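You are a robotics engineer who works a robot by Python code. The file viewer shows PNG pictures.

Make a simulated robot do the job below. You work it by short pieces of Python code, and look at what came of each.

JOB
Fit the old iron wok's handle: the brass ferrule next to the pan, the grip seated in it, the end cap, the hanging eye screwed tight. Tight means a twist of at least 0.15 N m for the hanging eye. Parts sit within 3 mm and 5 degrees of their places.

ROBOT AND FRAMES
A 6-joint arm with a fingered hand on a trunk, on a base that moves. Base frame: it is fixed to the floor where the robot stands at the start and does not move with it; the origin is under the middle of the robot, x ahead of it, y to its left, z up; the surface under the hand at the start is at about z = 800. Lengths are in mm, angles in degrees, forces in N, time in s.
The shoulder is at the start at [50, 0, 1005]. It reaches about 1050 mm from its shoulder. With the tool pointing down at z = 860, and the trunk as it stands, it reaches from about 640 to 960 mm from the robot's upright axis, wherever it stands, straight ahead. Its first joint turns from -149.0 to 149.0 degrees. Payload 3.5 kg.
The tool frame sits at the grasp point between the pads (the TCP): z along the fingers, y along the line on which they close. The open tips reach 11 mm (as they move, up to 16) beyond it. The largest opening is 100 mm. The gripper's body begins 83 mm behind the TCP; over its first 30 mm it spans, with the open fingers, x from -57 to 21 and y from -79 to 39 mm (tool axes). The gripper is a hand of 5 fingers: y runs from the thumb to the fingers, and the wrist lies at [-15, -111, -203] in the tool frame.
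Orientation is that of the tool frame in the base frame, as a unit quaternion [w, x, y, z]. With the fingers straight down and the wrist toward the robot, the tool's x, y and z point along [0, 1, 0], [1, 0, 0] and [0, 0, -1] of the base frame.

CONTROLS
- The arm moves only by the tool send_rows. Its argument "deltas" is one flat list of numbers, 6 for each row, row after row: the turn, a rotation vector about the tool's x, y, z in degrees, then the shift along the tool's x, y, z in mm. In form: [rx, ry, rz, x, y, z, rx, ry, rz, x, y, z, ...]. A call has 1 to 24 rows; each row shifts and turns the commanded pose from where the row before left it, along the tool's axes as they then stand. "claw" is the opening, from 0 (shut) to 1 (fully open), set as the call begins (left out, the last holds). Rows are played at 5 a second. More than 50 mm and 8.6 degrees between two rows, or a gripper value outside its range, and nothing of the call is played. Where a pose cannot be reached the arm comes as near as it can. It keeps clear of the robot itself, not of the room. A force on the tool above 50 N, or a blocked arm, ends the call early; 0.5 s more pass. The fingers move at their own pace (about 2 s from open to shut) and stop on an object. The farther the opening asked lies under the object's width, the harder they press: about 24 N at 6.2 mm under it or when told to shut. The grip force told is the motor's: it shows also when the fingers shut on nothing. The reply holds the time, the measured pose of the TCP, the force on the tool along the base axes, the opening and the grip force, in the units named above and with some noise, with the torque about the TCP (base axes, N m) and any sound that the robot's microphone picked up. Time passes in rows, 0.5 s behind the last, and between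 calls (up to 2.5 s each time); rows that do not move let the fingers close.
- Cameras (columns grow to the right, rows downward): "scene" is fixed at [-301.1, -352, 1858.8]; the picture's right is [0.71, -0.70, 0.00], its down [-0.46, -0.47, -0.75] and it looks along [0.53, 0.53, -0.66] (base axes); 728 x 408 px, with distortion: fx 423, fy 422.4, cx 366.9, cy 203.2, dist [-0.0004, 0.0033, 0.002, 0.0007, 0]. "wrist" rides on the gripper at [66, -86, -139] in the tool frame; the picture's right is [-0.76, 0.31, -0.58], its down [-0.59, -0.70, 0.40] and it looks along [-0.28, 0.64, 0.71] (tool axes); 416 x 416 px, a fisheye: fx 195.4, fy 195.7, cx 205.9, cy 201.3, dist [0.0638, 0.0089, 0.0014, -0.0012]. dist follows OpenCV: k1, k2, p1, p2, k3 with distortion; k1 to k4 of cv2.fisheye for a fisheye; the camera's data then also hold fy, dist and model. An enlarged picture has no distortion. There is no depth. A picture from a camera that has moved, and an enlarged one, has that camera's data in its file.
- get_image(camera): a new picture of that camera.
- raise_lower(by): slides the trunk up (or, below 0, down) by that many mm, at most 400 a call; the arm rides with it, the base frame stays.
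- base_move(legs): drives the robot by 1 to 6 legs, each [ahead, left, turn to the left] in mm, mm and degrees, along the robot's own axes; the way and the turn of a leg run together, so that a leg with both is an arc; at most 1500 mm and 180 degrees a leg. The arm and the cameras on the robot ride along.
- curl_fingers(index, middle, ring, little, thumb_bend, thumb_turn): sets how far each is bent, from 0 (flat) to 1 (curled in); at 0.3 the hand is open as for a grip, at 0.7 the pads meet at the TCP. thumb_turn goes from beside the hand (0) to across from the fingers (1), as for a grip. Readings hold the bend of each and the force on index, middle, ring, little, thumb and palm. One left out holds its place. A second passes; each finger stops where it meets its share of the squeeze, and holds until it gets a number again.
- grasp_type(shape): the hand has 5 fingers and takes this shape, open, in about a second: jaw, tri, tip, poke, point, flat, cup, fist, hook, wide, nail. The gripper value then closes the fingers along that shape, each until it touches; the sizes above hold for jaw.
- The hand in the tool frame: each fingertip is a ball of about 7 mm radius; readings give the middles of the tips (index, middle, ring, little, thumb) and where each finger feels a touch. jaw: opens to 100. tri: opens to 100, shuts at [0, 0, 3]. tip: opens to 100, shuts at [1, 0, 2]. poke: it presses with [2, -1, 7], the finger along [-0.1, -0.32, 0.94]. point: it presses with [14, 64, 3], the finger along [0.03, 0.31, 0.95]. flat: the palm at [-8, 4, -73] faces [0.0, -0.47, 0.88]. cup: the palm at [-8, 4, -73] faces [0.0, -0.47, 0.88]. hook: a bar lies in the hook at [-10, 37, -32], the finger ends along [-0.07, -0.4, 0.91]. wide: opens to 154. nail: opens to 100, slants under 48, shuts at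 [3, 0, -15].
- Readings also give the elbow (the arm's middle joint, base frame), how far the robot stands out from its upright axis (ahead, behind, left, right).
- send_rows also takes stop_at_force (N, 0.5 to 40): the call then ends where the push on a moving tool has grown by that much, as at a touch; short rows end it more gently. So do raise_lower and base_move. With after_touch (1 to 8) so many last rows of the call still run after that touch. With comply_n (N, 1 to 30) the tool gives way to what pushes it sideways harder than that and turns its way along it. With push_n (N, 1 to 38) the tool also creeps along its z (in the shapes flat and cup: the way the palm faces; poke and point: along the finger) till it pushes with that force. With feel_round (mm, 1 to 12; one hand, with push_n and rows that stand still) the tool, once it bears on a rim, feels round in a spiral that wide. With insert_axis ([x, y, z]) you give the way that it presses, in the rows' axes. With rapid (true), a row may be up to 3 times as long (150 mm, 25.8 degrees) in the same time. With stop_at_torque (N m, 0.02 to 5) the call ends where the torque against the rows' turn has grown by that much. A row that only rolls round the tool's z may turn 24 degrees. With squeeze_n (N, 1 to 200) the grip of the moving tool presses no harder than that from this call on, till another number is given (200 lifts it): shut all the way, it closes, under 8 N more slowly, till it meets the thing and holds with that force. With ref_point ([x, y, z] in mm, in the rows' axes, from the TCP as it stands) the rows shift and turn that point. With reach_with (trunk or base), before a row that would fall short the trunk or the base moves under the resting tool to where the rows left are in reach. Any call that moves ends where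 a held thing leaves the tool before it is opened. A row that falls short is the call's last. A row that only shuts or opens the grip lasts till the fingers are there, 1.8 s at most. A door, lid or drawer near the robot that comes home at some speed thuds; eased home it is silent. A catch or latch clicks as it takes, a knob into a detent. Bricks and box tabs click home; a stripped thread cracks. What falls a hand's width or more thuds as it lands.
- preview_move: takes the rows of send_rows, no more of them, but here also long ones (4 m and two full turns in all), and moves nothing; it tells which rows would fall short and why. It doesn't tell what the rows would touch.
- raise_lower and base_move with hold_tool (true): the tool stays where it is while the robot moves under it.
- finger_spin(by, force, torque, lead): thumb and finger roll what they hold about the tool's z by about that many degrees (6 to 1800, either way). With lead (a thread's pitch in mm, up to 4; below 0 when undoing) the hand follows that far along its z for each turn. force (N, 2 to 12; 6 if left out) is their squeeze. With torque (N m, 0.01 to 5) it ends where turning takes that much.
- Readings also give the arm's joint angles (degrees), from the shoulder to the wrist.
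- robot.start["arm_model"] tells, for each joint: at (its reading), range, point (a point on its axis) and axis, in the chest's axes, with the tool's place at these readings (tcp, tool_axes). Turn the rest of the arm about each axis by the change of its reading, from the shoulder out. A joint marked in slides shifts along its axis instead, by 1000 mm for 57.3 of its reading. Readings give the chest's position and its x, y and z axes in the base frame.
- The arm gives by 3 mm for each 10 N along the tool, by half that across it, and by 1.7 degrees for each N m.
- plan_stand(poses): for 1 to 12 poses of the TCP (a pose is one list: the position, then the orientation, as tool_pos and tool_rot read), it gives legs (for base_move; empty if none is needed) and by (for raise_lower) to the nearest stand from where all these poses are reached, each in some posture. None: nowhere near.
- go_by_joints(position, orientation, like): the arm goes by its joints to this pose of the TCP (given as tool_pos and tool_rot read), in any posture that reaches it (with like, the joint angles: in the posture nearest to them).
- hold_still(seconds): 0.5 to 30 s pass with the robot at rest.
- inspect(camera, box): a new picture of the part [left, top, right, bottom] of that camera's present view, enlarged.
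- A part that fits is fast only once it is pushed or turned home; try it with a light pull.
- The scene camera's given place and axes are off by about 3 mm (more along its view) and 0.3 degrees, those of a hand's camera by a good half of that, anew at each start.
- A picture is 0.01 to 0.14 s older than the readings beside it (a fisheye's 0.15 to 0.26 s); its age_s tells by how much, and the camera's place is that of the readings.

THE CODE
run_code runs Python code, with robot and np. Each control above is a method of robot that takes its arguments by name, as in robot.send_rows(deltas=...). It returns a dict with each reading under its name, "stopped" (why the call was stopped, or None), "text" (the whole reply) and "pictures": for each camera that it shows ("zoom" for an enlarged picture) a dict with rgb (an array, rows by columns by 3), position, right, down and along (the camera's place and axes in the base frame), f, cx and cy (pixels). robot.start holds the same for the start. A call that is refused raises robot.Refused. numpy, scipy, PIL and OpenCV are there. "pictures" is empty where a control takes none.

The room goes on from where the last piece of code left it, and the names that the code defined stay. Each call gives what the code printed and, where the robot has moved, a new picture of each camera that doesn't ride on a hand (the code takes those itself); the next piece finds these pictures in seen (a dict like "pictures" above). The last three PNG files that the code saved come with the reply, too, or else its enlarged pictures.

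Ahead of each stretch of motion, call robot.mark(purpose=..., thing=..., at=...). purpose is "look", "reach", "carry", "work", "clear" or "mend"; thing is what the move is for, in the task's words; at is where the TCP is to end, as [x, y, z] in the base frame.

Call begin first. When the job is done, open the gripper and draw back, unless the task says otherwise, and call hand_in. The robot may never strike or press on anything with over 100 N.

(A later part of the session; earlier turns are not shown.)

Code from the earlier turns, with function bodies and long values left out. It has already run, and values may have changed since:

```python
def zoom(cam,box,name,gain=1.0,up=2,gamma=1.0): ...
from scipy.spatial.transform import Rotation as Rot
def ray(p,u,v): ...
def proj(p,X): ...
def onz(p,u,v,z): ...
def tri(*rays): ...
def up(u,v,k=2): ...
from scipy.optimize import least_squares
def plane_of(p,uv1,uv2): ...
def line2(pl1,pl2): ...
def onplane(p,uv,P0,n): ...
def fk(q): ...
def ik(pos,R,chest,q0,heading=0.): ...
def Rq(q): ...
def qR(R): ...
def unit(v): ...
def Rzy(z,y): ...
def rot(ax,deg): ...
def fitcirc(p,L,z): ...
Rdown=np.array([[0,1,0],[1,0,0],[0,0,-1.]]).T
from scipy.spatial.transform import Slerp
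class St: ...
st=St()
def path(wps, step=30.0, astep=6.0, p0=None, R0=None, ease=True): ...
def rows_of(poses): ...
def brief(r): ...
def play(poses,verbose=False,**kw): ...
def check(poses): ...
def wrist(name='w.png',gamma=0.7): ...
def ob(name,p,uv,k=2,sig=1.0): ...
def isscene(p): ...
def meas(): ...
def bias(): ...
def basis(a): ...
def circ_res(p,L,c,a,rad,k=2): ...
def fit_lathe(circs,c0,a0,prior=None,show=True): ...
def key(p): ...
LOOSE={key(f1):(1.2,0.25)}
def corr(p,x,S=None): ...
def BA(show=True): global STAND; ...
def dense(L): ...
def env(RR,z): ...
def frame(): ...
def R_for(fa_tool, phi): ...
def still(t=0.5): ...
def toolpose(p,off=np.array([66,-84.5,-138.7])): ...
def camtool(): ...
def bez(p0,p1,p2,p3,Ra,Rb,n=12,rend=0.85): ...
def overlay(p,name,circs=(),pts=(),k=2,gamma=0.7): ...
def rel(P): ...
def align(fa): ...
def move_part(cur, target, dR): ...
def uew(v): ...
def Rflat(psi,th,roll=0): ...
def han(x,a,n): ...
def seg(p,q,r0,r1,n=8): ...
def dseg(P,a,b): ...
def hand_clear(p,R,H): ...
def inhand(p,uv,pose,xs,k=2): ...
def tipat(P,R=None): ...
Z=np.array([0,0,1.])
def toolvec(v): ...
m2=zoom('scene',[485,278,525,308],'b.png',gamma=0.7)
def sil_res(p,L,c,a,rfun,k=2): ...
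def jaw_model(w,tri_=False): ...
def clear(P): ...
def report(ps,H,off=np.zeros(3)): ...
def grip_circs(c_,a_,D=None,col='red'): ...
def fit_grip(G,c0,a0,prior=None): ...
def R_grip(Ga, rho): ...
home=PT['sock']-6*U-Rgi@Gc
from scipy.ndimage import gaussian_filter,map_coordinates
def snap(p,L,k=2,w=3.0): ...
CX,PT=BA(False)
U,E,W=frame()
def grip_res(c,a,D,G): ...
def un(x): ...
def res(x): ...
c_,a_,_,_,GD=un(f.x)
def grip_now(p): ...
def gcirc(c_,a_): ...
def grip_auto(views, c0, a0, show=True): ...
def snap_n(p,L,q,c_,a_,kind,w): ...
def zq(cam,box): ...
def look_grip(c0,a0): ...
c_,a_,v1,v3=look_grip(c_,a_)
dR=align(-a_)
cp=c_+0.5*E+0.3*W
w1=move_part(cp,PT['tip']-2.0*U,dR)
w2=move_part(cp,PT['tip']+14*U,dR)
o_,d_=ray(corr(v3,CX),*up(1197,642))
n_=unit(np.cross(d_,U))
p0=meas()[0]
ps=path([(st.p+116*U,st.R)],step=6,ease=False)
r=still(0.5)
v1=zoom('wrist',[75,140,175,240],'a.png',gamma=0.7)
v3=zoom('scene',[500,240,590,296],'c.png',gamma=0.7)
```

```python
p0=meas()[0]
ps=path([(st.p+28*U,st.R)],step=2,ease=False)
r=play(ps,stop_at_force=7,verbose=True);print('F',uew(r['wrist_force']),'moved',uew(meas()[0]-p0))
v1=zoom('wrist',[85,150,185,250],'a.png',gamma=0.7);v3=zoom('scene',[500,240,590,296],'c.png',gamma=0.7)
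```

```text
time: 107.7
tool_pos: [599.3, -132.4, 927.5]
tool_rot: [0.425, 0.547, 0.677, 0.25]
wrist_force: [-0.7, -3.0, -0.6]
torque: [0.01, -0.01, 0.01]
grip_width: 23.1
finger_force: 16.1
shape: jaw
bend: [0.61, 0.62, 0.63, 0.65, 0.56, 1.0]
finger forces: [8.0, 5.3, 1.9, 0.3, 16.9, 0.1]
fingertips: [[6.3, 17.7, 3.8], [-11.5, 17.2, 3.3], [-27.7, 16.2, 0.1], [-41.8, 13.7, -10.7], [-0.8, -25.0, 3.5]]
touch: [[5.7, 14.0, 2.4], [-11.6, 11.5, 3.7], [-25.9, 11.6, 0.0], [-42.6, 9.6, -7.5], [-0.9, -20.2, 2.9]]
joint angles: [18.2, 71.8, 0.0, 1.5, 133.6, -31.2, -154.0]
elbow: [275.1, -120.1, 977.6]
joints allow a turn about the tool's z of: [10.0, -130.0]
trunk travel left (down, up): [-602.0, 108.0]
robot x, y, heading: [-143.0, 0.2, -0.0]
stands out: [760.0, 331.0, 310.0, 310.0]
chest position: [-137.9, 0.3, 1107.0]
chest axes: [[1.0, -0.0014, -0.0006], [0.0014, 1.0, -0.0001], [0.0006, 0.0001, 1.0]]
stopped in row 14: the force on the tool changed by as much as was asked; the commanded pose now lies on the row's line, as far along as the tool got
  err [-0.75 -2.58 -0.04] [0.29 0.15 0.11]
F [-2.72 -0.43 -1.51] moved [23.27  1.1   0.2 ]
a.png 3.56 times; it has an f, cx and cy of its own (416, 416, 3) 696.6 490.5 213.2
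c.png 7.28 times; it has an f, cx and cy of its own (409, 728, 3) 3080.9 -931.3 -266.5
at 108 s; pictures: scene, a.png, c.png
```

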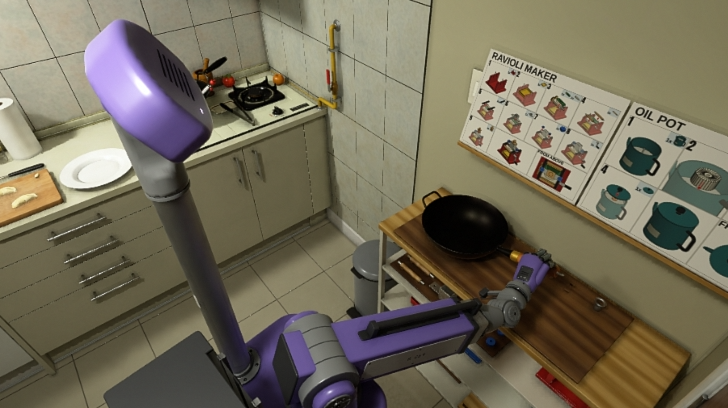

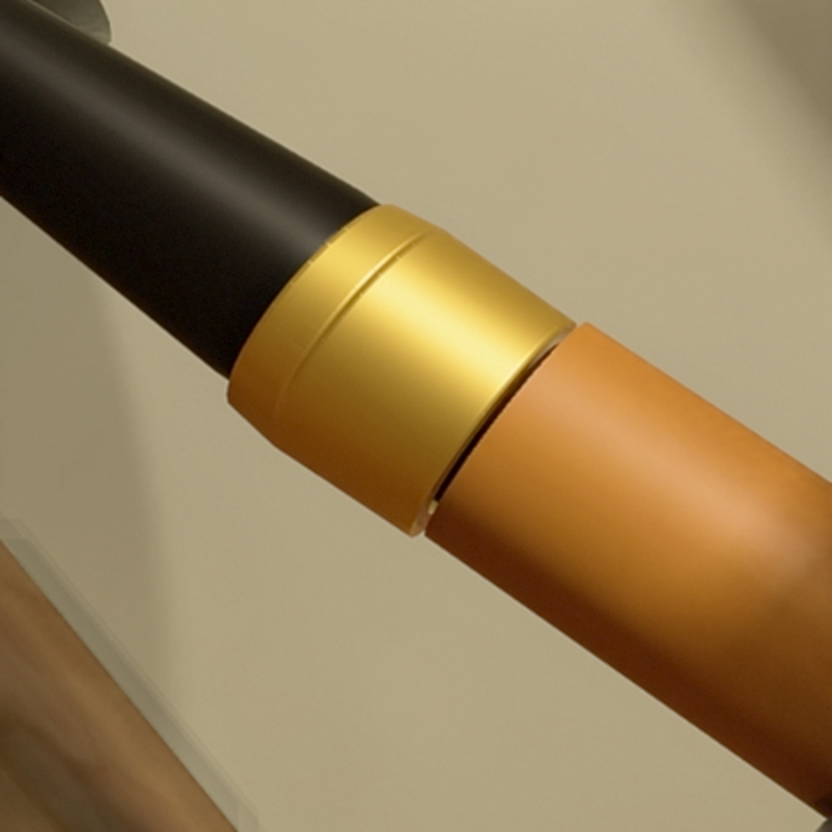

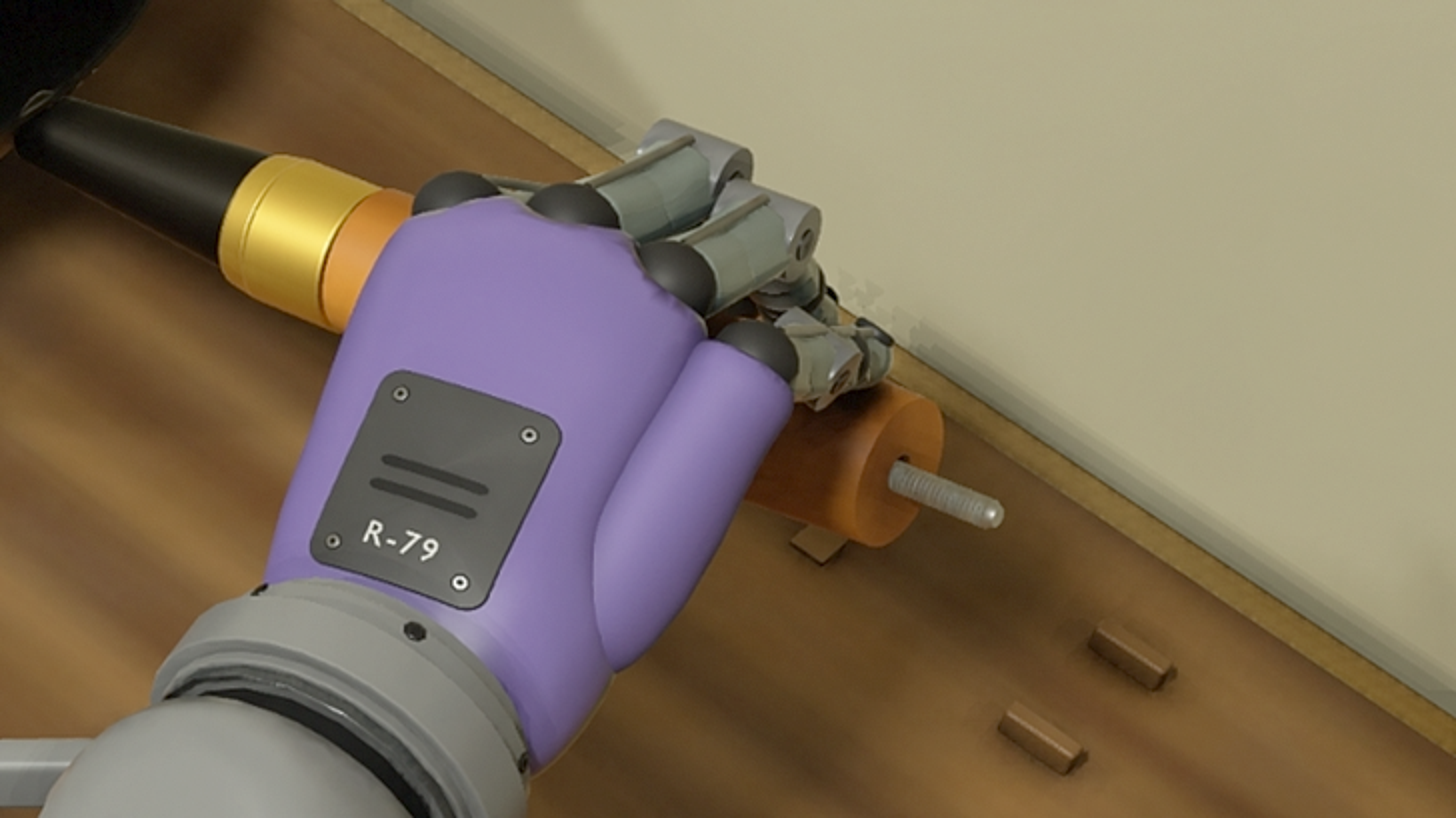

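```python
st.p,st.R=meas()
GRIP_ON=True
CAP3=onz(corr(m2,CX),*up(791,403),PT['cap'][2]);print(CAP3,PT['cap'])
Rcap=rot(Z,-5)@Rdown@rot([1,0,0],0.8)
capTCP=np.r_[CAP3[:2],PT['cap'][2]-8+7]-Rcap@np.array([0,-0.8,4.])
H=jaw_model(48,True)
report([(capTCP,Rcap),(capTCP+[-5,0,18],Rcap),(capTCP+[-30,0,40],Rcap)],H)
out=st.p-50*st.R[:,2]
wait=capTCP+[-42,-5,62]
robot.mark(purpose='clear',thing='grip',at=[float(v) for v in out])
ps=path(bez(st.p,st.p-55*st.R[:,2],wait+[10,-10,50],wait,st.R,st.R)[:3]+[(wait+[12,-15,55],Slerp([0,1],Rot.from_matrix([st.R,Rcap]))(0.35).as_matrix()),(wait,Rcap)],step=20,astep=7)
check(ps);report(ps[1:],jaw_model(62))
```

```text
[535.13 -93.08 818.58] [662.06  45.46 818.58]
        ['wok', 'handle', 'mat', 'wall', 'ledge', 'eye', 'side']
 fingers [ 86.   8.  -0. 181. 199. 182. 384.] [0 1 0 0 2 0 2]
   thumb [109.  74.   1. 260. 219. 251. 424.] [0 0 0 0 1 0 2]
    body [ 87.   9.  69. 193. 191. 178. 381.] [0 0 0 0 2 0 2]
   wrist [139.  93. 130. 271. 187. 273. 374.] [0 0 0 0 1 0 2]
     cam [104. 134. 138. 306. 224. 328. 447.] [0 0 0 0 1 0 2]
14 rows; qmin [  12.4    71.69    0.     -4.04    5.55  -51.87 -153.91] qmax [ 18.89  87.69   0.     1.26 133.47 -16.71  -9.42] ok False
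        ['wok', 'handle', 'mat', 'wall', 'ledge', 'eye', 'side']
 fingers [103.  16.  62. 153. 115. 195. 367.] [12  0 12  0  0  0  0]
   thumb [141.  13.  63. 193. 206. 183. 379.] [ 0  0 12  0  0  0  0]
    body [123.  49. 122. 212. 131. 223. 343.] [12 12  0  0  0 12  0]
   wrist [190. 128.  92. 313. 207. 277. 320.] [ 0  0  0 12 12  0  0]
     cam [146. 155.  84. 344. 243. 323. 397.] [ 0  0  0  0 12  0  0]
at 108 s; pictures: none, as the robot has not moved
```

```python
def SL(Ra,Rb,t): return Slerp([0,1],Rot.from_matrix([Ra,Rb]))(t).as_matrix()
v_a=(st.p+24*unit(-0.65*E+0.75*W),rot(U,18)@st.R)
print(uew(-st.R[:,2]),uew(-v_a[1][:,2]))
Rb_=SL(st.R,Rcap,0.7);v_b=(np.array([560,-135,985.]),Rb_)
psA=path([v_a,(st.p+50*unit(-0.5*E+0.87*W),SL(st.R,Rcap,0.55)),v_b],step=16,astep=6)
hover=capTCP+[0,0,16]
psB=path(bez(v_b[0],v_b[0]+[-65,10,-5],hover+[-50,0,45],hover,Rb_,Rcap,rend=0.45),p0=v_b[0],R0=Rb_,step=18,astep=6)
print(check(psA+psB).round(0)[::3]);report(psA,jaw_model(64));report([v_b],jaw_model(100,True));report(psB[:4],jaw_model(90,True));report(psB[4:],jaw_model(55,True))
```

```text
[-0.11 -0.86  0.5 ] [-0.11 -0.66  0.74]
24 rows; qmin [  10.88   72.55    0.      0.02    4.75  -57.08 -151.38] qmax [ 18.08  95.56   0.     2.78 131.18 -13.94  -8.  ] ok True
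[[  18.   73.    0.    1.  131.  -29. -151.]
 [  15.   80.    0.    0.   78.  -14.  -97.]
 [  14.   89.    0.    1.   21.  -28.  -32.]
 [  16.   95.    0.    1.   14.  -42.  -23.]
 [  15.   96.    0.    1.   11.  -49.  -18.]
 [  14.   94.    0.    1.    6.  -57.  -11.]
 [  12.   88.    0.    1.    5.  -53.   -9.]
 [  11.   84.    0.    2.    5.  -48.   -8.]]
        ['wok', 'handle', 'mat', 'wall', 'ledge', 'eye', 'side']
 fingers [125.  16. 138. 139.  77. 186. 352.] [0 0 0 0 9 0 9]
   thumb [138.   9.  74. 182. 152. 174. 379.] [4 1 0 0 9 0 0]
    body [144.  46. 121. 183.  78. 222. 344.] [0 0 0 6 9 0 0]
   wrist [183. 114.  95. 287. 174. 267. 322.] [0 0 0 9 9 0 0]
     cam [137. 142.  85. 324. 211. 313. 399.] [0 0 0 9 9 0 0]
        ['wok', 'handle', 'mat', 'wall', 'ledge', 'eye', 'side']
 fingers [159.  43. 179. 145.  73. 209. 353.] [0 0 0 0 0 0 0]
   thumb [171.  72. 148. 254. 152. 248. 385.] [0 0 0 0 0 0 0]
    body [203.  99. 237. 186.  78. 254. 347.] [0 0 0 0 0 0 0]
   wrist [258. 178. 265. 287. 174. 343. 338.] [0 0 0 0 0 0 0]
     cam [225. 210. 262. 324. 211. 391. 411.] [0 0 0 0 0 0 0]
        ['wok', 'handle', 'mat', 'wall', 'ledge', 'eye', 'side']
 fingers [141.  21. 151. 155.  79. 210. 353.] [3 3 3 0 0 0 0]
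   thumb [171.  74. 139. 255. 156. 250. 385.] [0 0 3 0 0 0 0]
    body [188.  88. 217. 190.  82. 252. 347.] [3 3 3 0 0 3 0]
   wrist [258. 181. 263. 289. 176. 346. 338.] [3 0 3 0 0 0 0]
     cam [227. 214. 264. 326. 213. 394. 411.] [0 0 0 0 0 0 0]
        ['wok', 'handle', 'mat', 'wall', 'ledge', 'eye', 'side']
 fingers [ 85.   4.  16. 179. 126. 186. 360.] [9 9 9 9 0 9 0]
   thumb [112.  75.  17. 262. 184. 254. 398.] [9 9 9 9 0 9 0]
    body [ 89.   4.  85. 193. 124. 182. 357.] [9 9 9 9 0 9 0]
   wrist [148. 100. 146. 271. 183. 280. 349.] [9 9 9 9 9 9 0]
     cam [115. 141. 154. 306. 220. 335. 422.] [9 9 9 9 9 9 0]
at 108 s; pictures: none, as the robot has not moved
```

```python
H=jaw_model(48,True)
for yaw in (-35,-25,-15,-5,5,15):
    R=rot(Z,yaw)@Rdown@rot([1,0,0],0.8);out=[]
    for dz in (0,12):
        hc=hand_clear(capTCP+dz*Z,R,H);out.append([float(hc[k][1]) for k in ('fingers','body','cam')])
    print(yaw,out,ik(capTCP,R,np.array(st.r['chest position']),[12,84,0,2,5,-48,-8])[0].round(0))
```

```text
-35 [[15.7, 12.8, 104.7], [8.6, 8.2, 111.9]] [  5.  81.   0.   3. -22. -51.  40.]
-25 [[13.3, 10.6, 116.4], [6.4, 6.3, 122.2]] [  7.  81.   0.   3. -15. -47.  25.]
-15 [[11.8, 9.2, 126.5], [5.2, 5.2, 131.8]] [  9.  81.   0.   3.  -5. -45.   9.]
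-5 [[11.0, 8.6, 134.5], [5.0, 5.0, 139.3]] [ 11.  81.   0.   3.   5. -45.  -8.]
5 [[11.3, 8.6, 136.5], [3.9, 2.9, 141.4]] [ 13.  81.   0.   3.  14. -47. -24.]
15 [[10.1, 4.6, 133.6], [2.2, -3.4, 138.3]] [ 15.  81.   0.   4.  22. -51. -39.]
at 108 s; pictures: none, as the robot has not moved
```

```python
Rcap=rot(Z,-25)@Rdown@rot([1,0,0],0.8)
capTCP=np.r_[CAP3[:2],PT['cap'][2]-8+7]-Rcap@np.array([0,-0.8,4.])
Rmid=rot(Z,-5)@Rdown
Rb_=SL(st.R,Rmid,0.8);v_b=(np.array([562,-150,990.]),Rb_)
v_a=(st.p+24*unit(-0.6*E+0.8*W)-6*U,rot(U,18)@st.R)
psA=path([v_a,(st.p+50*unit(-0.45*E+0.89*W)-16*U,SL(st.R,Rmid,0.58)),v_b],step=16,astep=5.5)
hover=capTCP+[-5,0,14]
psB=path(bez(v_b[0],v_b[0]+[-62,15,-8],hover+[-48,0,45],hover,Rb_,Rcap,rend=0.7),p0=v_b[0],R0=Rb_,step=17,astep=6)
Q=check(psA+psB);report(psA,jaw_model(64));report(psB[:4],jaw_model(90,True));report(psB[4:],jaw_model(52,True))
print(robot.preview_move(deltas=rows_of(psA))['text'])
if Q[:,3].min()>0.2:
    r=play([(st.p-0.5*U,st.R)]*4,claw=0.66)
    r=play(psA)
    robot.mark(purpose='reach',thing='end cap',at=[float(v) for v in capTCP])
    r=robot.grasp_type(shape='tri');st.r=r;brief(r)
    p1=zoom('scene',[495,238,585,294],'c.png',gamma=0.7);W10=wrist()
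```

```text
27 rows; qmin [   6.83   72.44    0.      0.11  -14.2   -53.26 -151.71] qmax [ 18.19  96.6    0.     2.65 131.47 -15.08  24.32] ok True
        ['wok', 'handle', 'mat', 'wall', 'ledge', 'eye', 'side']
 fingers [125.  16. 138. 139.  68. 185. 335.] [ 0  0  0  0 11  0 11]
   thumb [140.   9.  74. 181. 140. 173. 371.] [ 0  1  0  0 11  0 11]
    body [144.  46. 121. 176.  68. 221. 332.] [ 0  0  0 11 11  0 11]
   wrist [183. 114.  94. 272. 158. 266. 321.] [ 0  0  0 11 11  0  0]
     cam [138. 142.  84. 308. 195. 312. 396.] [ 0  0  0 11 11  0 11]
        ['wok', 'handle', 'mat', 'wall', 'ledge', 'eye', 'side']
 fingers [158.  19. 158. 150.  72. 199. 336.] [3 3 3 0 0 0 0]
   thumb [176.  73. 144. 253. 144. 246. 373.] [3 0 3 0 0 0 0]
    body [201.  91. 223. 181.  74. 246. 334.] [3 3 3 0 0 0 0]
   wrist [262. 182. 268. 275. 162. 342. 326.] [3 0 3 0 0 0 0]
     cam [231. 212. 272. 311. 198. 390. 398.] [3 0 3 0 0 0 0]
        ['wok', 'handle', 'mat', 'wall', 'ledge', 'eye', 'side']
 fingers [100.  10.  14. 190. 120. 186. 347.] [10 10 10 10  0 10  0]
   thumb [ 99.  77.  15. 264. 180. 262. 396.] [10 10 10 10  0 10  0]
    body [100.  11.  83. 199. 119. 191. 344.] [10 10 10 10  0 10  0]
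   wrist [132. 108. 144. 277. 189. 298. 357.] [10 10 10 10 10 10  0]
     cam [ 90. 127. 152. 282. 201. 347. 426.] [10 10 10 10 10 10  0]
would fall short: row 5 (row 5: joint 3 at its end (1 is at the shoulder); short by 9.0 mm and 5.0 degrees; another posture of the arm reaches the last pose; with reach_with the robot looks for a place from which the rows are in reach)
fingertips at the last pose, as now bent (base frame): [[580.0, -144.0, 990.0], [578.0, -162.0, 992.0], [576.0, -176.0, 995.0], [571.0, -191.0, 1007.0], [538.0, -149.0, 983.0]]
at 108 s; pictures: scene
```

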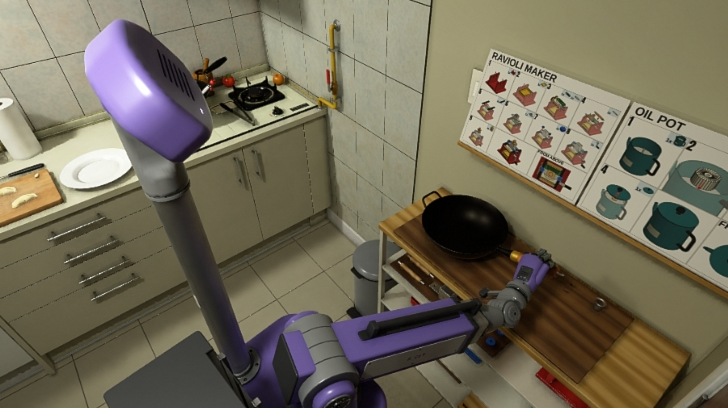

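```python
Ra1=rot(U,22)@st.R;Ra2=rot(U,48)@st.R
v_a=(st.p-6*Ra1[:,2]-12*U,Ra1);v_a2=(st.p-30*Ra2[:,2]-28*U,Ra2)
Rb_=SL(Ra2,Rmid,0.6);v_b=(np.array([566,-165,992.]),Rb_)
psA=path([v_a,v_a2,v_b],step=16,astep=6)
psB=path(bez(v_b[0],v_b[0]+[-58,15,-5],hover+[-44,-5,45],hover,Rb_,Rcap,rend=0.8),p0=v_b[0],R0=Rb_,step=17,astep=6)
Q=check(psA+psB);print(Q[:,3].round(1));report(psA,jaw_model(64));report(psB[:4],jaw_model(90,True));report(psB[4:],jaw_model(52,True))
tA=robot.preview_move(deltas=rows_of(psA))['text'];print(tA)
if tA.startswith('every row'):
    r=play([(st.p-0.5*U,st.R)]*4,claw=0.66)
    r=play(psA)
    robot.mark(purpose='reach',thing='end cap',at=[float(v) for v in capTCP])
    r=robot.grasp_type(shape='tri');st.r=r;brief(r)
    p1=zoom('scene',[495,238,585,294],'c.png',gamma=0.7);W10=wrist()
```

```text
29 rows; qmin [   6.83   72.36    0.      0.78  -14.2   -57.36 -151.73] qmax [ 18.26  98.16   0.     4.42 131.47 -14.99  24.32] ok True
[1.5 1.2 1.  0.9 1.  1.3 1.7 2.3 3.1 4.  4.1 4.3 4.4 4.4 4.1 3.7 3.1 2.4 1.8 1.3 1.  0.8 0.8 0.9 1.2 1.5 1.9 2.2 2.4]
        ['wok', 'handle', 'mat', 'wall', 'ledge', 'eye', 'side']
 fingers [126.  16. 136. 122.  57. 168. 323.] [ 0  4  4  9 11  9 13]
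   thumb [141.  10.  73. 180. 118. 172. 359.] [ 0  2  0  0  9  0 13]
    body [144.  44. 119. 145.  52. 218. 322.] [ 0  0  0  9 10  4 13]
   wrist [183. 113.  92. 241. 128. 264. 319.] [ 0  0  0  9  9  0 13]
     cam [137. 141.  83. 280. 168. 311. 390.] [ 0  0  0  9  9  0 13]
        ['wok', 'handle', 'mat', 'wall', 'ledge', 'eye', 'side']
 fingers [167.  13. 155. 141.  62. 185. 324.] [3 3 3 0 0 0 0]
   thumb [187.  72. 150. 239. 127. 241. 361.] [3 0 3 0 0 0 0]
    body [207.  86. 223. 167.  60. 238. 322.] [3 3 3 0 0 0 0]
   wrist [268. 181. 277. 253. 140. 337. 322.] [3 0 3 0 0 0 0]
     cam [235. 207. 280. 289. 176. 384. 392.] [3 0 3 0 0 0 0]
        ['wok', 'handle', 'mat', 'wall', 'ledge', 'eye', 'side']
 fingers [100.  10.  14. 190. 112. 186. 337.] [10 10 10 10  0 10  0]
   thumb [ 99.  77.  15. 264. 167. 254. 385.] [10 10 10 10  0  0  0]
    body [100.  11.  83. 199. 109. 191. 334.] [10 10 10 10  0 10  0]
   wrist [132. 108. 144. 277. 176. 298. 350.] [10 10 10 10  0 10  0]
     cam [ 90. 127. 152. 282. 200. 347. 417.] [10 10 10 10  0 10  0]
every row is in reach
fingertips at the last pose, as now bent (base frame): [[584.0, -159.0, 989.0], [582.0, -177.0, 992.0], [580.0, -192.0, 996.0], [577.0, -205.0, 1008.0], [541.0, -163.0, 988.0]]
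t 110.4 stop None pos [598.4, -131.2, 927.3] F [1.0, -1.2, 0.3] T [0.04, 0.0, 0.02] w 66.6 ff [0.0, 0.0, 0.0, 0.0, 0.1, 0.0] q [18.4, 71.8, 0.0, 1.5, 133.3, -31.4, -153.9]
  err [-0.86  1.67 -0.35] [-0.15  0.08  0.09]
t 113.7 stop None pos [566.2, -163.5, 992.7] F [0.6, -0.6, -0.7] T [-0.04, -0.03, -0.01] w 66.6 ff [0.0, 0.0, 0.0, 0.1, 0.0, 0.0] q [16.3, 98.4, 0.0, 4.4, 5.9, -57.4, -16.7]
  err [0.2 1.5 0.7] [-0.16  0.18 -0.05]
t 114.6 stop None pos [566.2, -163.4, 992.7] F [-0.3, -0.5, -0.7] T [-0.02, 0.0, 0.02] w 98.1 ff [0.0, 0.0, 0.0, 0.1, 0.1, 0.1] q [16.3, 98.4, 0.0, 4.4, 5.9, -57.4, -16.6]
c.png 7.28 times; it has an f, cx and cy of its own (409, 728, 3) 3080.9 -894.9 -251.8
at 115 s; pictures: scene, c.png, w.png
```

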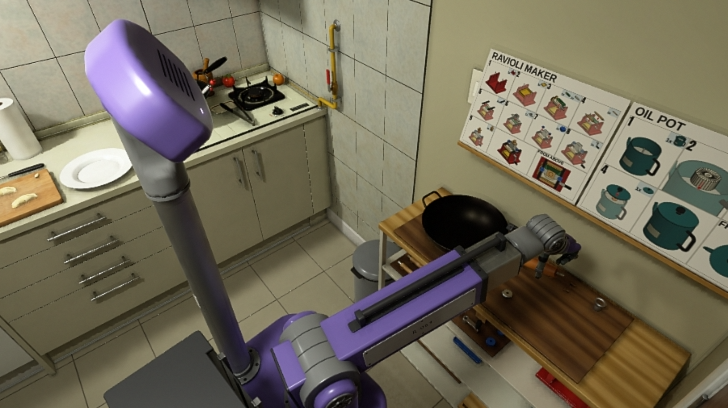

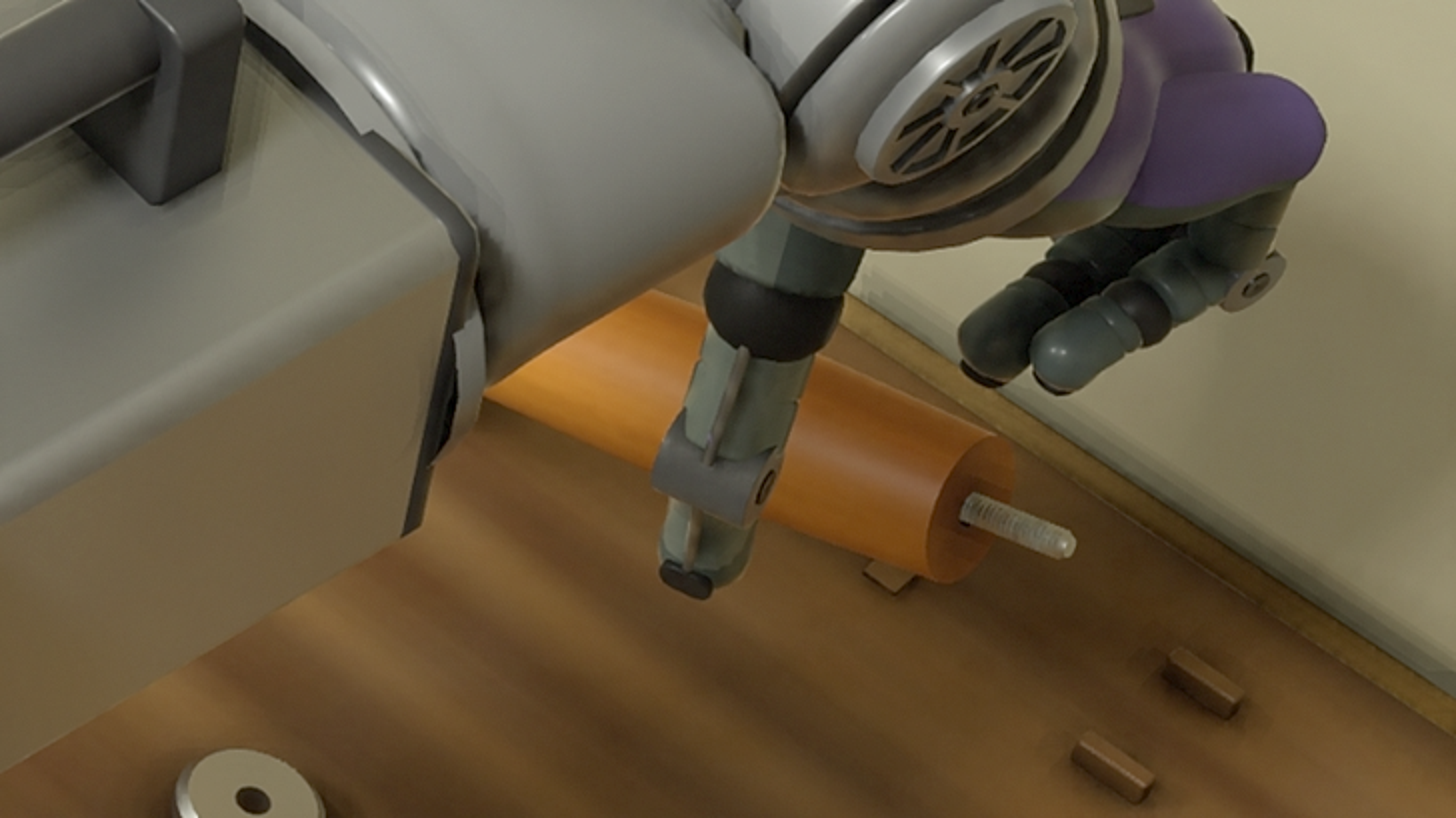

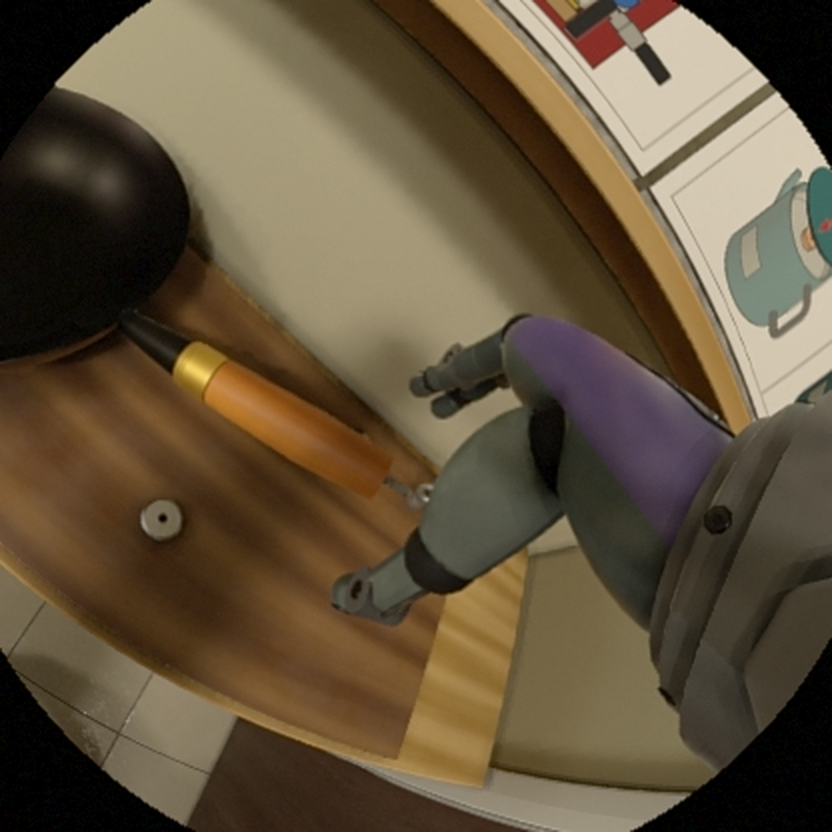

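```python
p2=zoom('wrist',[175,222,220,267],'a.png');overlay(p2,'a.png',[(PT['tip'],U,2,'cyan'),(PT['tip']+20*U,U,15.2,'red')])
p3=zoom('wrist',[62,241,98,277],'b.png');overlay(p3,'b.png',[(CAP3,Z,13,'red'),(CAP3,Z,3.55,'red')])
p4=zoom('scene',[545,262,570,280],'c.png');overlay(p4,'c.png',[(PT['tip'],U,2,'cyan'),(PT['tip']+20*U,U,15.2,'red')])
```

```text
a.png 7.94 times; it has an f, cx and cy of its own (416, 416, 3) 1551.9 277.0 -144.8
b.png 7.19 times; it has an f, cx and cy of its own (416, 416, 3) 1404.8 1271.4 -283.5
c.png 15.82 times; it has an f, cx and cy of its own (409, 728, 3) 6691.3 -2645.8 -865.4
at 115 s; pictures: a.png, b.png, c.png
```

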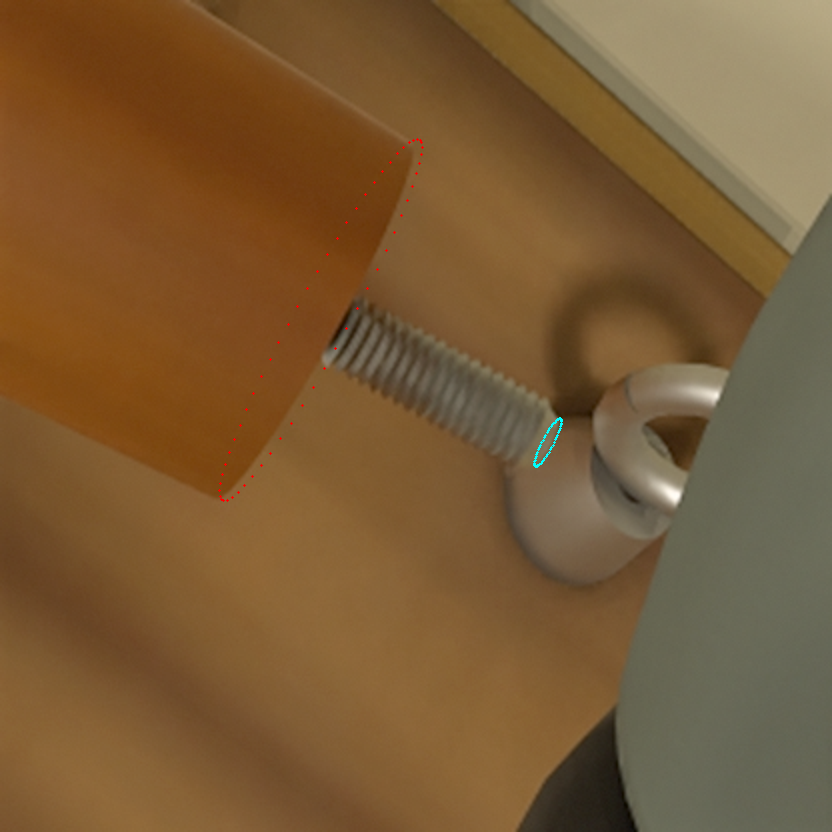

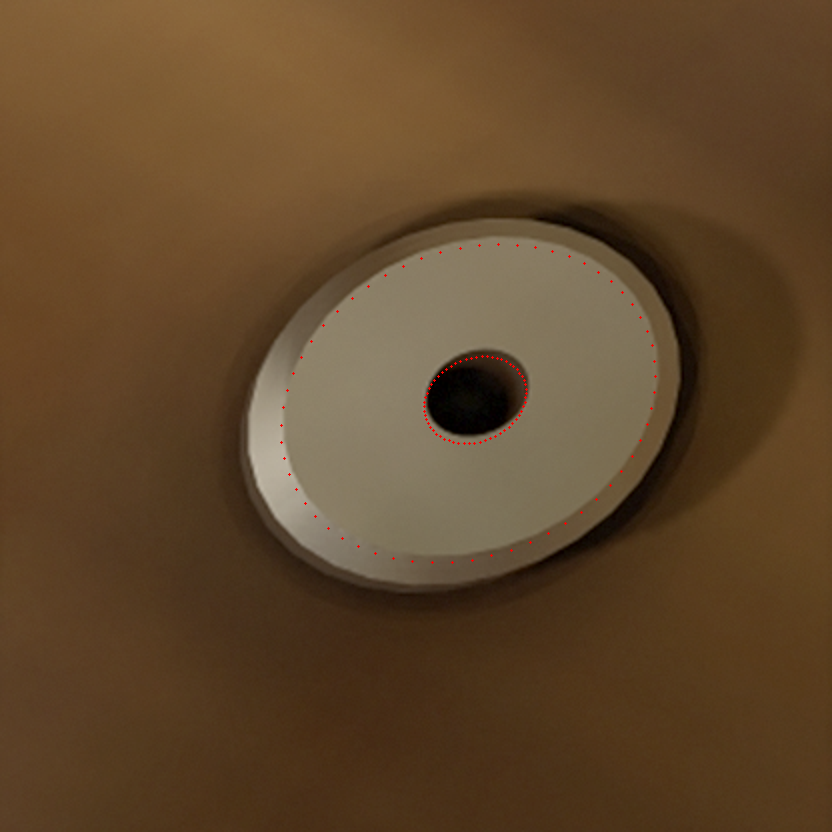

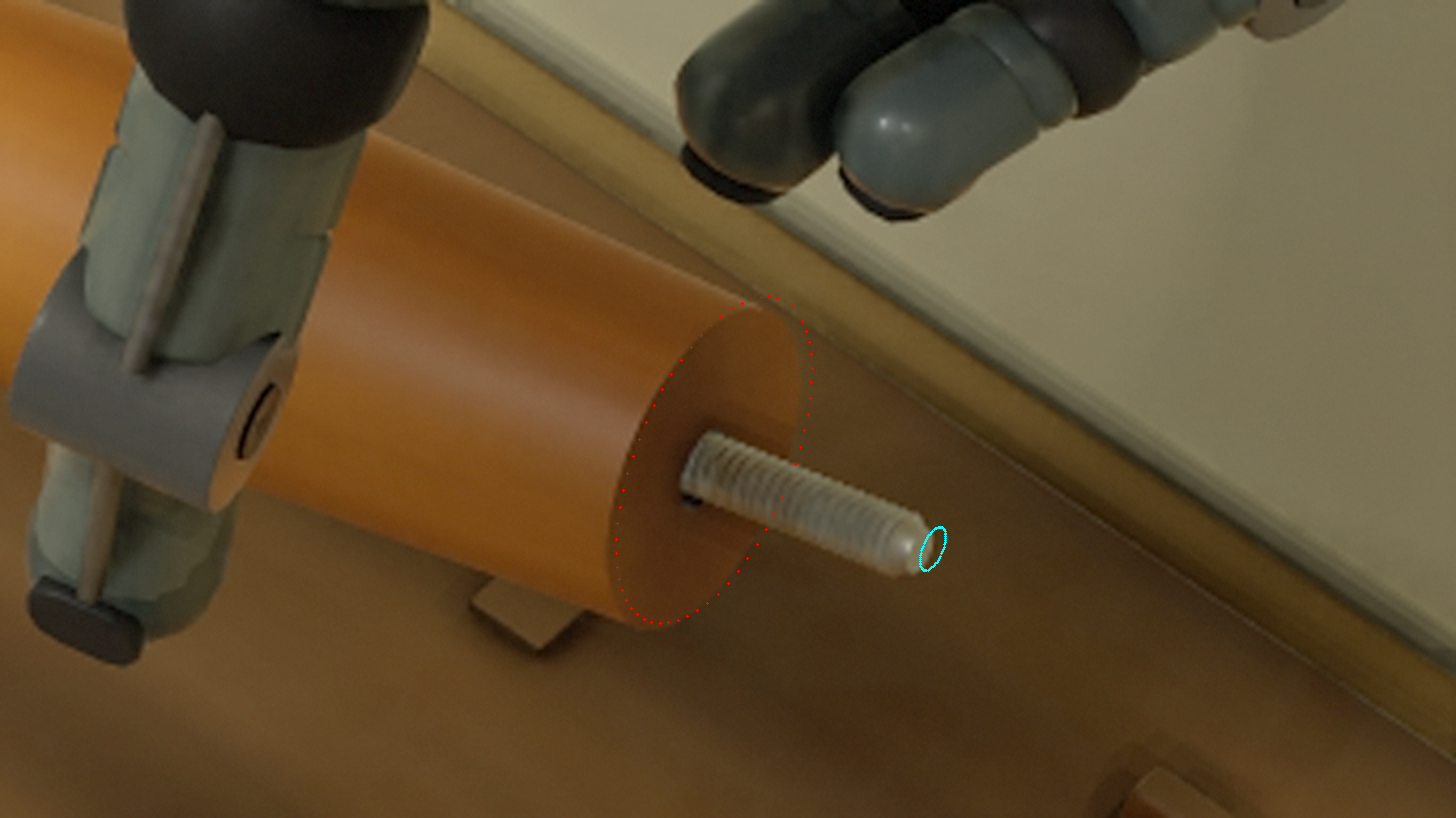

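```python
ob('cap3',m2,(791,403));ob('cap3',p3,(478,393));ob('tip2',p4,(925,549));ob('tip2',p2,(541,440),sig=1.5);LOOSE[key(p2)]=(0.7,0.12)
CX,PT=BA(False);U,E,W=frame();print(PT['cap3'],PT['tip2'],rel(PT['tip2']))
ps=path(bez(st.p,st.p+[-58,15,-5],hover+[-44,-5,45],hover,st.R,Rcap,rend=0.8),step=17,astep=6)
print(robot.preview_move(deltas=rows_of(ps))['text'])
r=play(ps+[ps[-1]]*2,claw=0.46);print(r['fingertips'])
q1=zoom('wrist',[160,205,240,285],'a.png')
pc,Rc_=toolpose(q1);tips=[pc+Rc_@np.array(t) for t in r['fingertips']]
overlay(q1,'a.png',[(PT['cap3'],Z,13,'red'),(PT['cap3'],Z,3.55,'red')]+[(t,unit(t-q1['position']),7,'cyan') for t in (tips[0],tips[1],tips[4])])
print([t-PT['cap3'] for t in (tips[0],tips[1],tips[4])],pc-meas()[0])
W11=wrist()
```

```text
[535.7  -92.88 817.89] [ 592.09 -200.99  947.22] [ 0.6  -0.2  -0.17]
every row is in reach
fingertips at the last pose, as now bent (base frame): [[584.0, -109.0, 835.0], [578.0, -125.0, 832.0], [507.0, -109.0, 871.0], [505.0, -120.0, 876.0], [478.0, -69.0, 833.0]]
t 118.1 stop None pos [531.2, -92.2, 835.5] F [0.8, 0.4, -0.8] T [0.04, -0.05, 0.01] w 44.8 ff [0.0, 0.0, 0.0, 0.0, 0.0, 0.1] q [6.5, 82.7, 0.0, 2.4, -14.8, -48.8, 24.6]
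  err [ 0.3   1.24 -0.07] [-0.42  0.04 -0.  ]
[[8.8, 30.3, 3.4], [-9.3, 29.6, 4.8], [-24.2, -17.4, -41.9], [-33.1, -16.2, -48.5], [-0.4, -30.7, 3.5]]
a.png 4.86 times; it has an f, cx and cy of its own (416, 416, 3) 949.2 239.2 -18.0
[array([25.48, -3.77, 13.84]), array([ 17.18, -19.88,  12.57]), array([-33.69,  13.67,  14.47])] [-1.16  0.39  0.03]
at 118 s; pictures: scene, a.png, w.png
```

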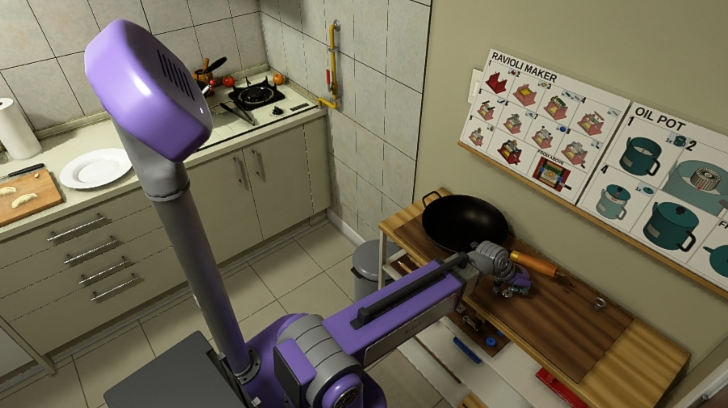

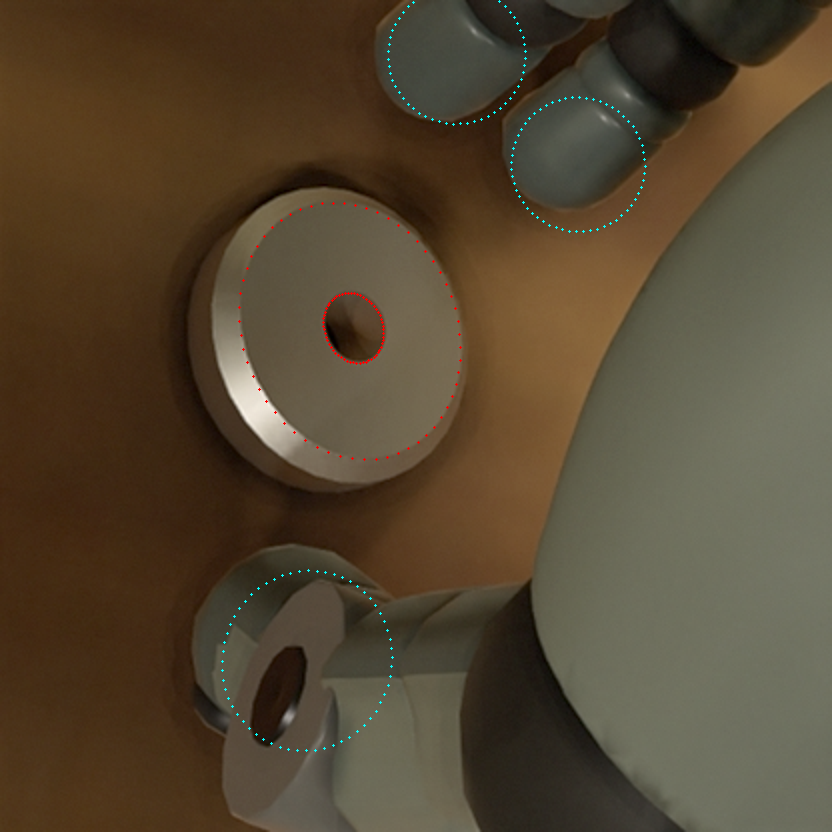

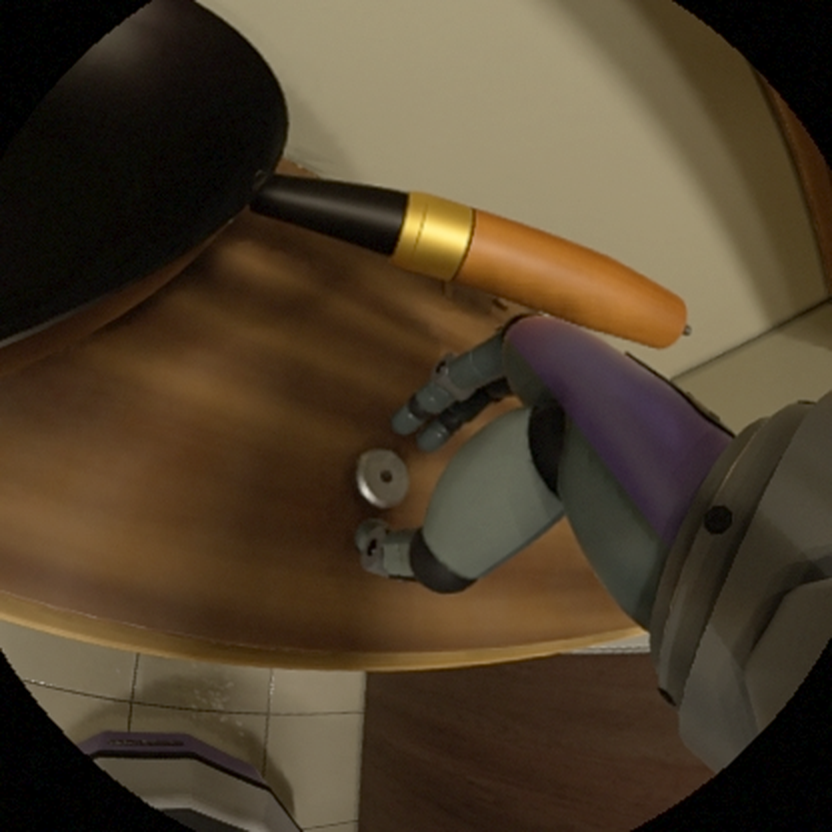

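```python
capt=Rc_.T@(PT['cap3']-pc);print('cap in tool',capt)
dl=Rc_@np.array([capt[0]-0.3,capt[1]+1.5,0]);dl[2]=0;print(dl)
ps=path([(st.p+0.8*dl-7*Z,st.R),(st.p+dl-11*Z,st.R)],step=4,ease=False)+[(st.p+dl-z*Z,st.R) for z in np.arange(12,19.1,1.0)]
r=play(ps,stop_at_force=2,verbose=True)
q2=zoom('wrist',[160,205,240,285],'a.png');pc,Rc_=toolpose(q2);print([pc+Rc_@np.array(r['fingertips'][i])-PT['cap3'] for i in (0,1,4)])
```

```text
cap in tool [ 1.54  5.77 17.56]
[ 7.11 -1.95  0.  ]
time: 120.3
tool_pos: [538.0, -95.5, 821.8]
tool_rot: [-0.003, 0.843, 0.537, -0.006]
wrist_force: [-0.8, -0.3, 0.1]
torque: [0.01, 0.0, 0.0]
grip_width: 44.8
finger_force: 0.0
shape: tri
bend: [0.52, 0.51, 0.94, 0.96, 0.54, 1.0]
finger forces: [0.0, 0.1, 0.1, 0.0, 0.0, 0.0]
fingertips: [[8.8, 30.3, 3.4], [-9.3, 29.6, 4.8], [-24.2, -17.4, -41.9], [-33.1, -16.2, -48.5], [-0.4, -30.7, 3.5]]
joint angles: [6.8, 81.4, 0.0, 2.9, -14.9, -47.5, 24.8]
elbow: [335.6, -52.8, 1041.5]
joints allow a turn about the tool's z of: [120.0, -160.0]
trunk travel left (down, up): [-602.0, 108.0]
robot x, y, heading: [-143.0, 0.1, -0.0]
stands out: [733.0, 331.0, 310.0, 310.0]
chest position: [-137.7, 1.0, 1107.3]
chest axes: [[1.0, -0.0016, -0.0007], [0.0016, 1.0, -0.0005], [0.0007, 0.0005, 1.0]]
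stopped in row 8: the force on the tool changed by as much as was asked; the commanded pose now lies on the row's line, as far along as the tool got
  err [-0.01 -0.11  5.23] [-0.42  0.04 -0.  ]
a.png 4.86 times; it has an f, cx and cy of its own (416, 416, 3) 949.2 239.2 -18.0
[array([32.63, -7.47,  1.29]), array([ 24.33, -23.58,   0.03]), array([-26.54,   9.99,   1.91])]
at 120 s; pictures: scene, a.png
```

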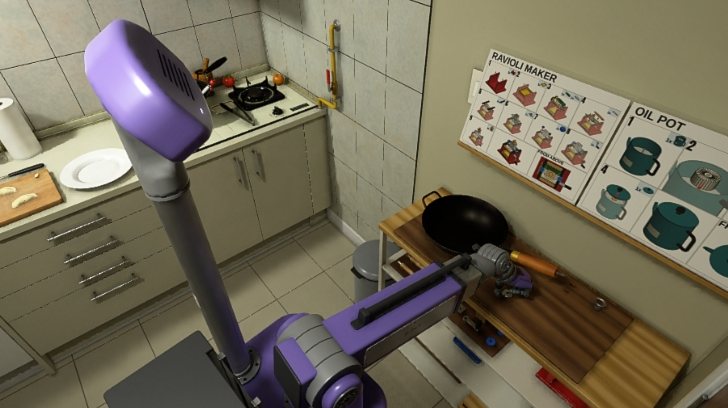

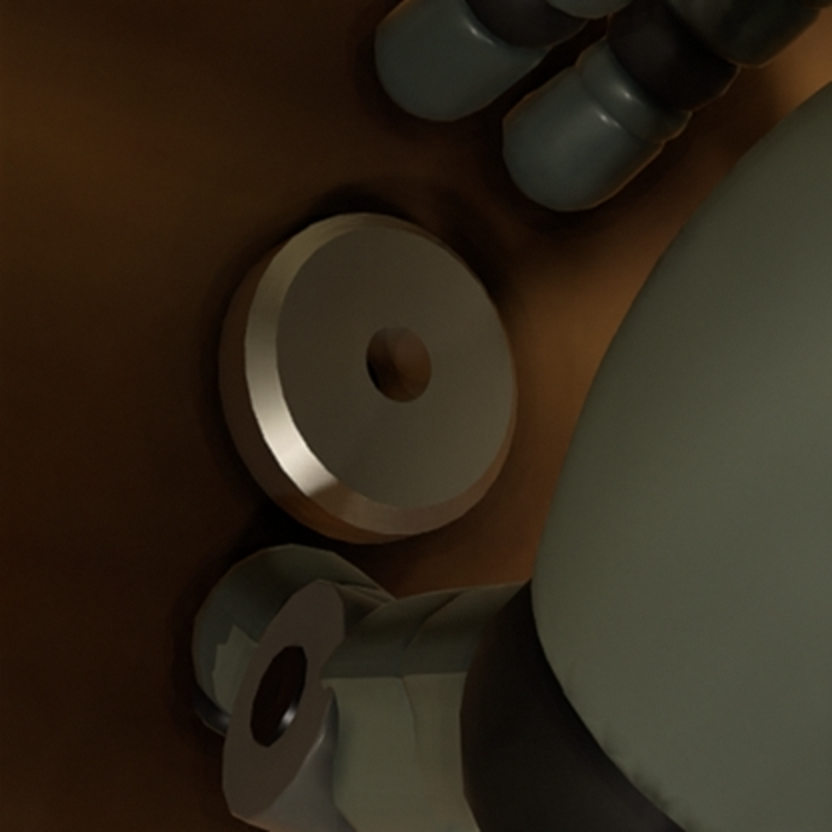

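```python
st.p,st.R=meas()
r=play([(st.p,st.R)]*4,push_n=5);print(r['fingertips'],r.get('touch'))
r=play([(st.p,st.R)]*6,claw=0.0,squeeze_n=10,push_n=4,verbose=True)
q2=zoom('wrist',[165,210,235,280],'a.png',gamma=0.6);pc,Rc_=toolpose(q2);print([pc+Rc_@np.array(r['fingertips'][i])-PT['cap3'] for i in (0,1,4)])
```

```text
t 121.2 stop None pos [537.6, -95.4, 821.4] F [0.5, -0.6, 3.6] T [-0.06, -0.04, 0.07] w 45.1 ff [0.0, 3.2, 0.0, 0.1, 1.1, 0.0] q [6.7, 81.3, 0.0, 2.9, -15.0, -47.2, 24.9]
  err [-0.4  0.1 -0.4] [-0.13 -0.22  0.  ]
[[8.8, 30.3, 3.4], [-9.2, 31.0, 3.9], [-24.2, -17.4, -41.9], [-33.1, -16.2, -48.5], [-0.4, -30.7, 3.5]] [None, [-11.1, 34.2, 11.5], None, None, [3.5, -32.7, 11.8]]
time: 122.9
tool_pos: [538.4, -95.3, 821.8]
tool_rot: [-0.002, 0.844, 0.537, -0.006]
wrist_force: [-1.3, 0.8, 4.3]
mean force: [-0.66, 0.56, 4.98]
torque: [0.04, 0.02, -0.03]
grip_width: 20.5
finger_force: 9.9
shape: tri
bend: [0.63, 0.64, 0.94, 0.96, 0.59, 1.0]
finger forces: [2.3, 2.0, 0.1, 0.0, 6.1, 0.0]
fingertips: [[9.0, 15.4, 3.7], [-9.8, 15.1, 4.6], [-24.2, -17.4, -41.9], [-32.4, -16.6, -49.9], [0.7, -23.1, 3.1]]
touch: [[6.1, 11.1, 5.5], [-4.8, 10.8, 5.2], -, -, [1.0, -19.1, 6.4]]
joint angles: [6.8, 81.4, 0.0, 2.9, -14.8, -47.6, 24.7]
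elbow: [336.5, -49.0, 1039.3]
joints allow a turn about the tool's z of: [120.0, -160.0]
trunk travel left (down, up): [-602.0, 108.0]
robot x, y, heading: [-143.0, 0.1, -0.0]
stands out: [723.0, 331.0, 310.0, 310.0]
chest position: [-138.0, 1.1, 1107.3]
chest axes: [[1.0, -0.0016, -0.0004], [0.0016, 1.0, -0.0006], [0.0004, 0.0006, 1.0]]
  err [0.8 0.1 0.4] [ 0.03  0.16 -0.06]
a.png 5.58 times; it has an f, cx and cy of its own (416, 416, 3) 1090.4 243.2 -48.4
[array([19.37, -0.5 ,  1.07]), array([ 11.11, -17.39,   0.31]), array([-19.  ,   8.34,   2.19])]
at 123 s; pictures: scene, a.png
```

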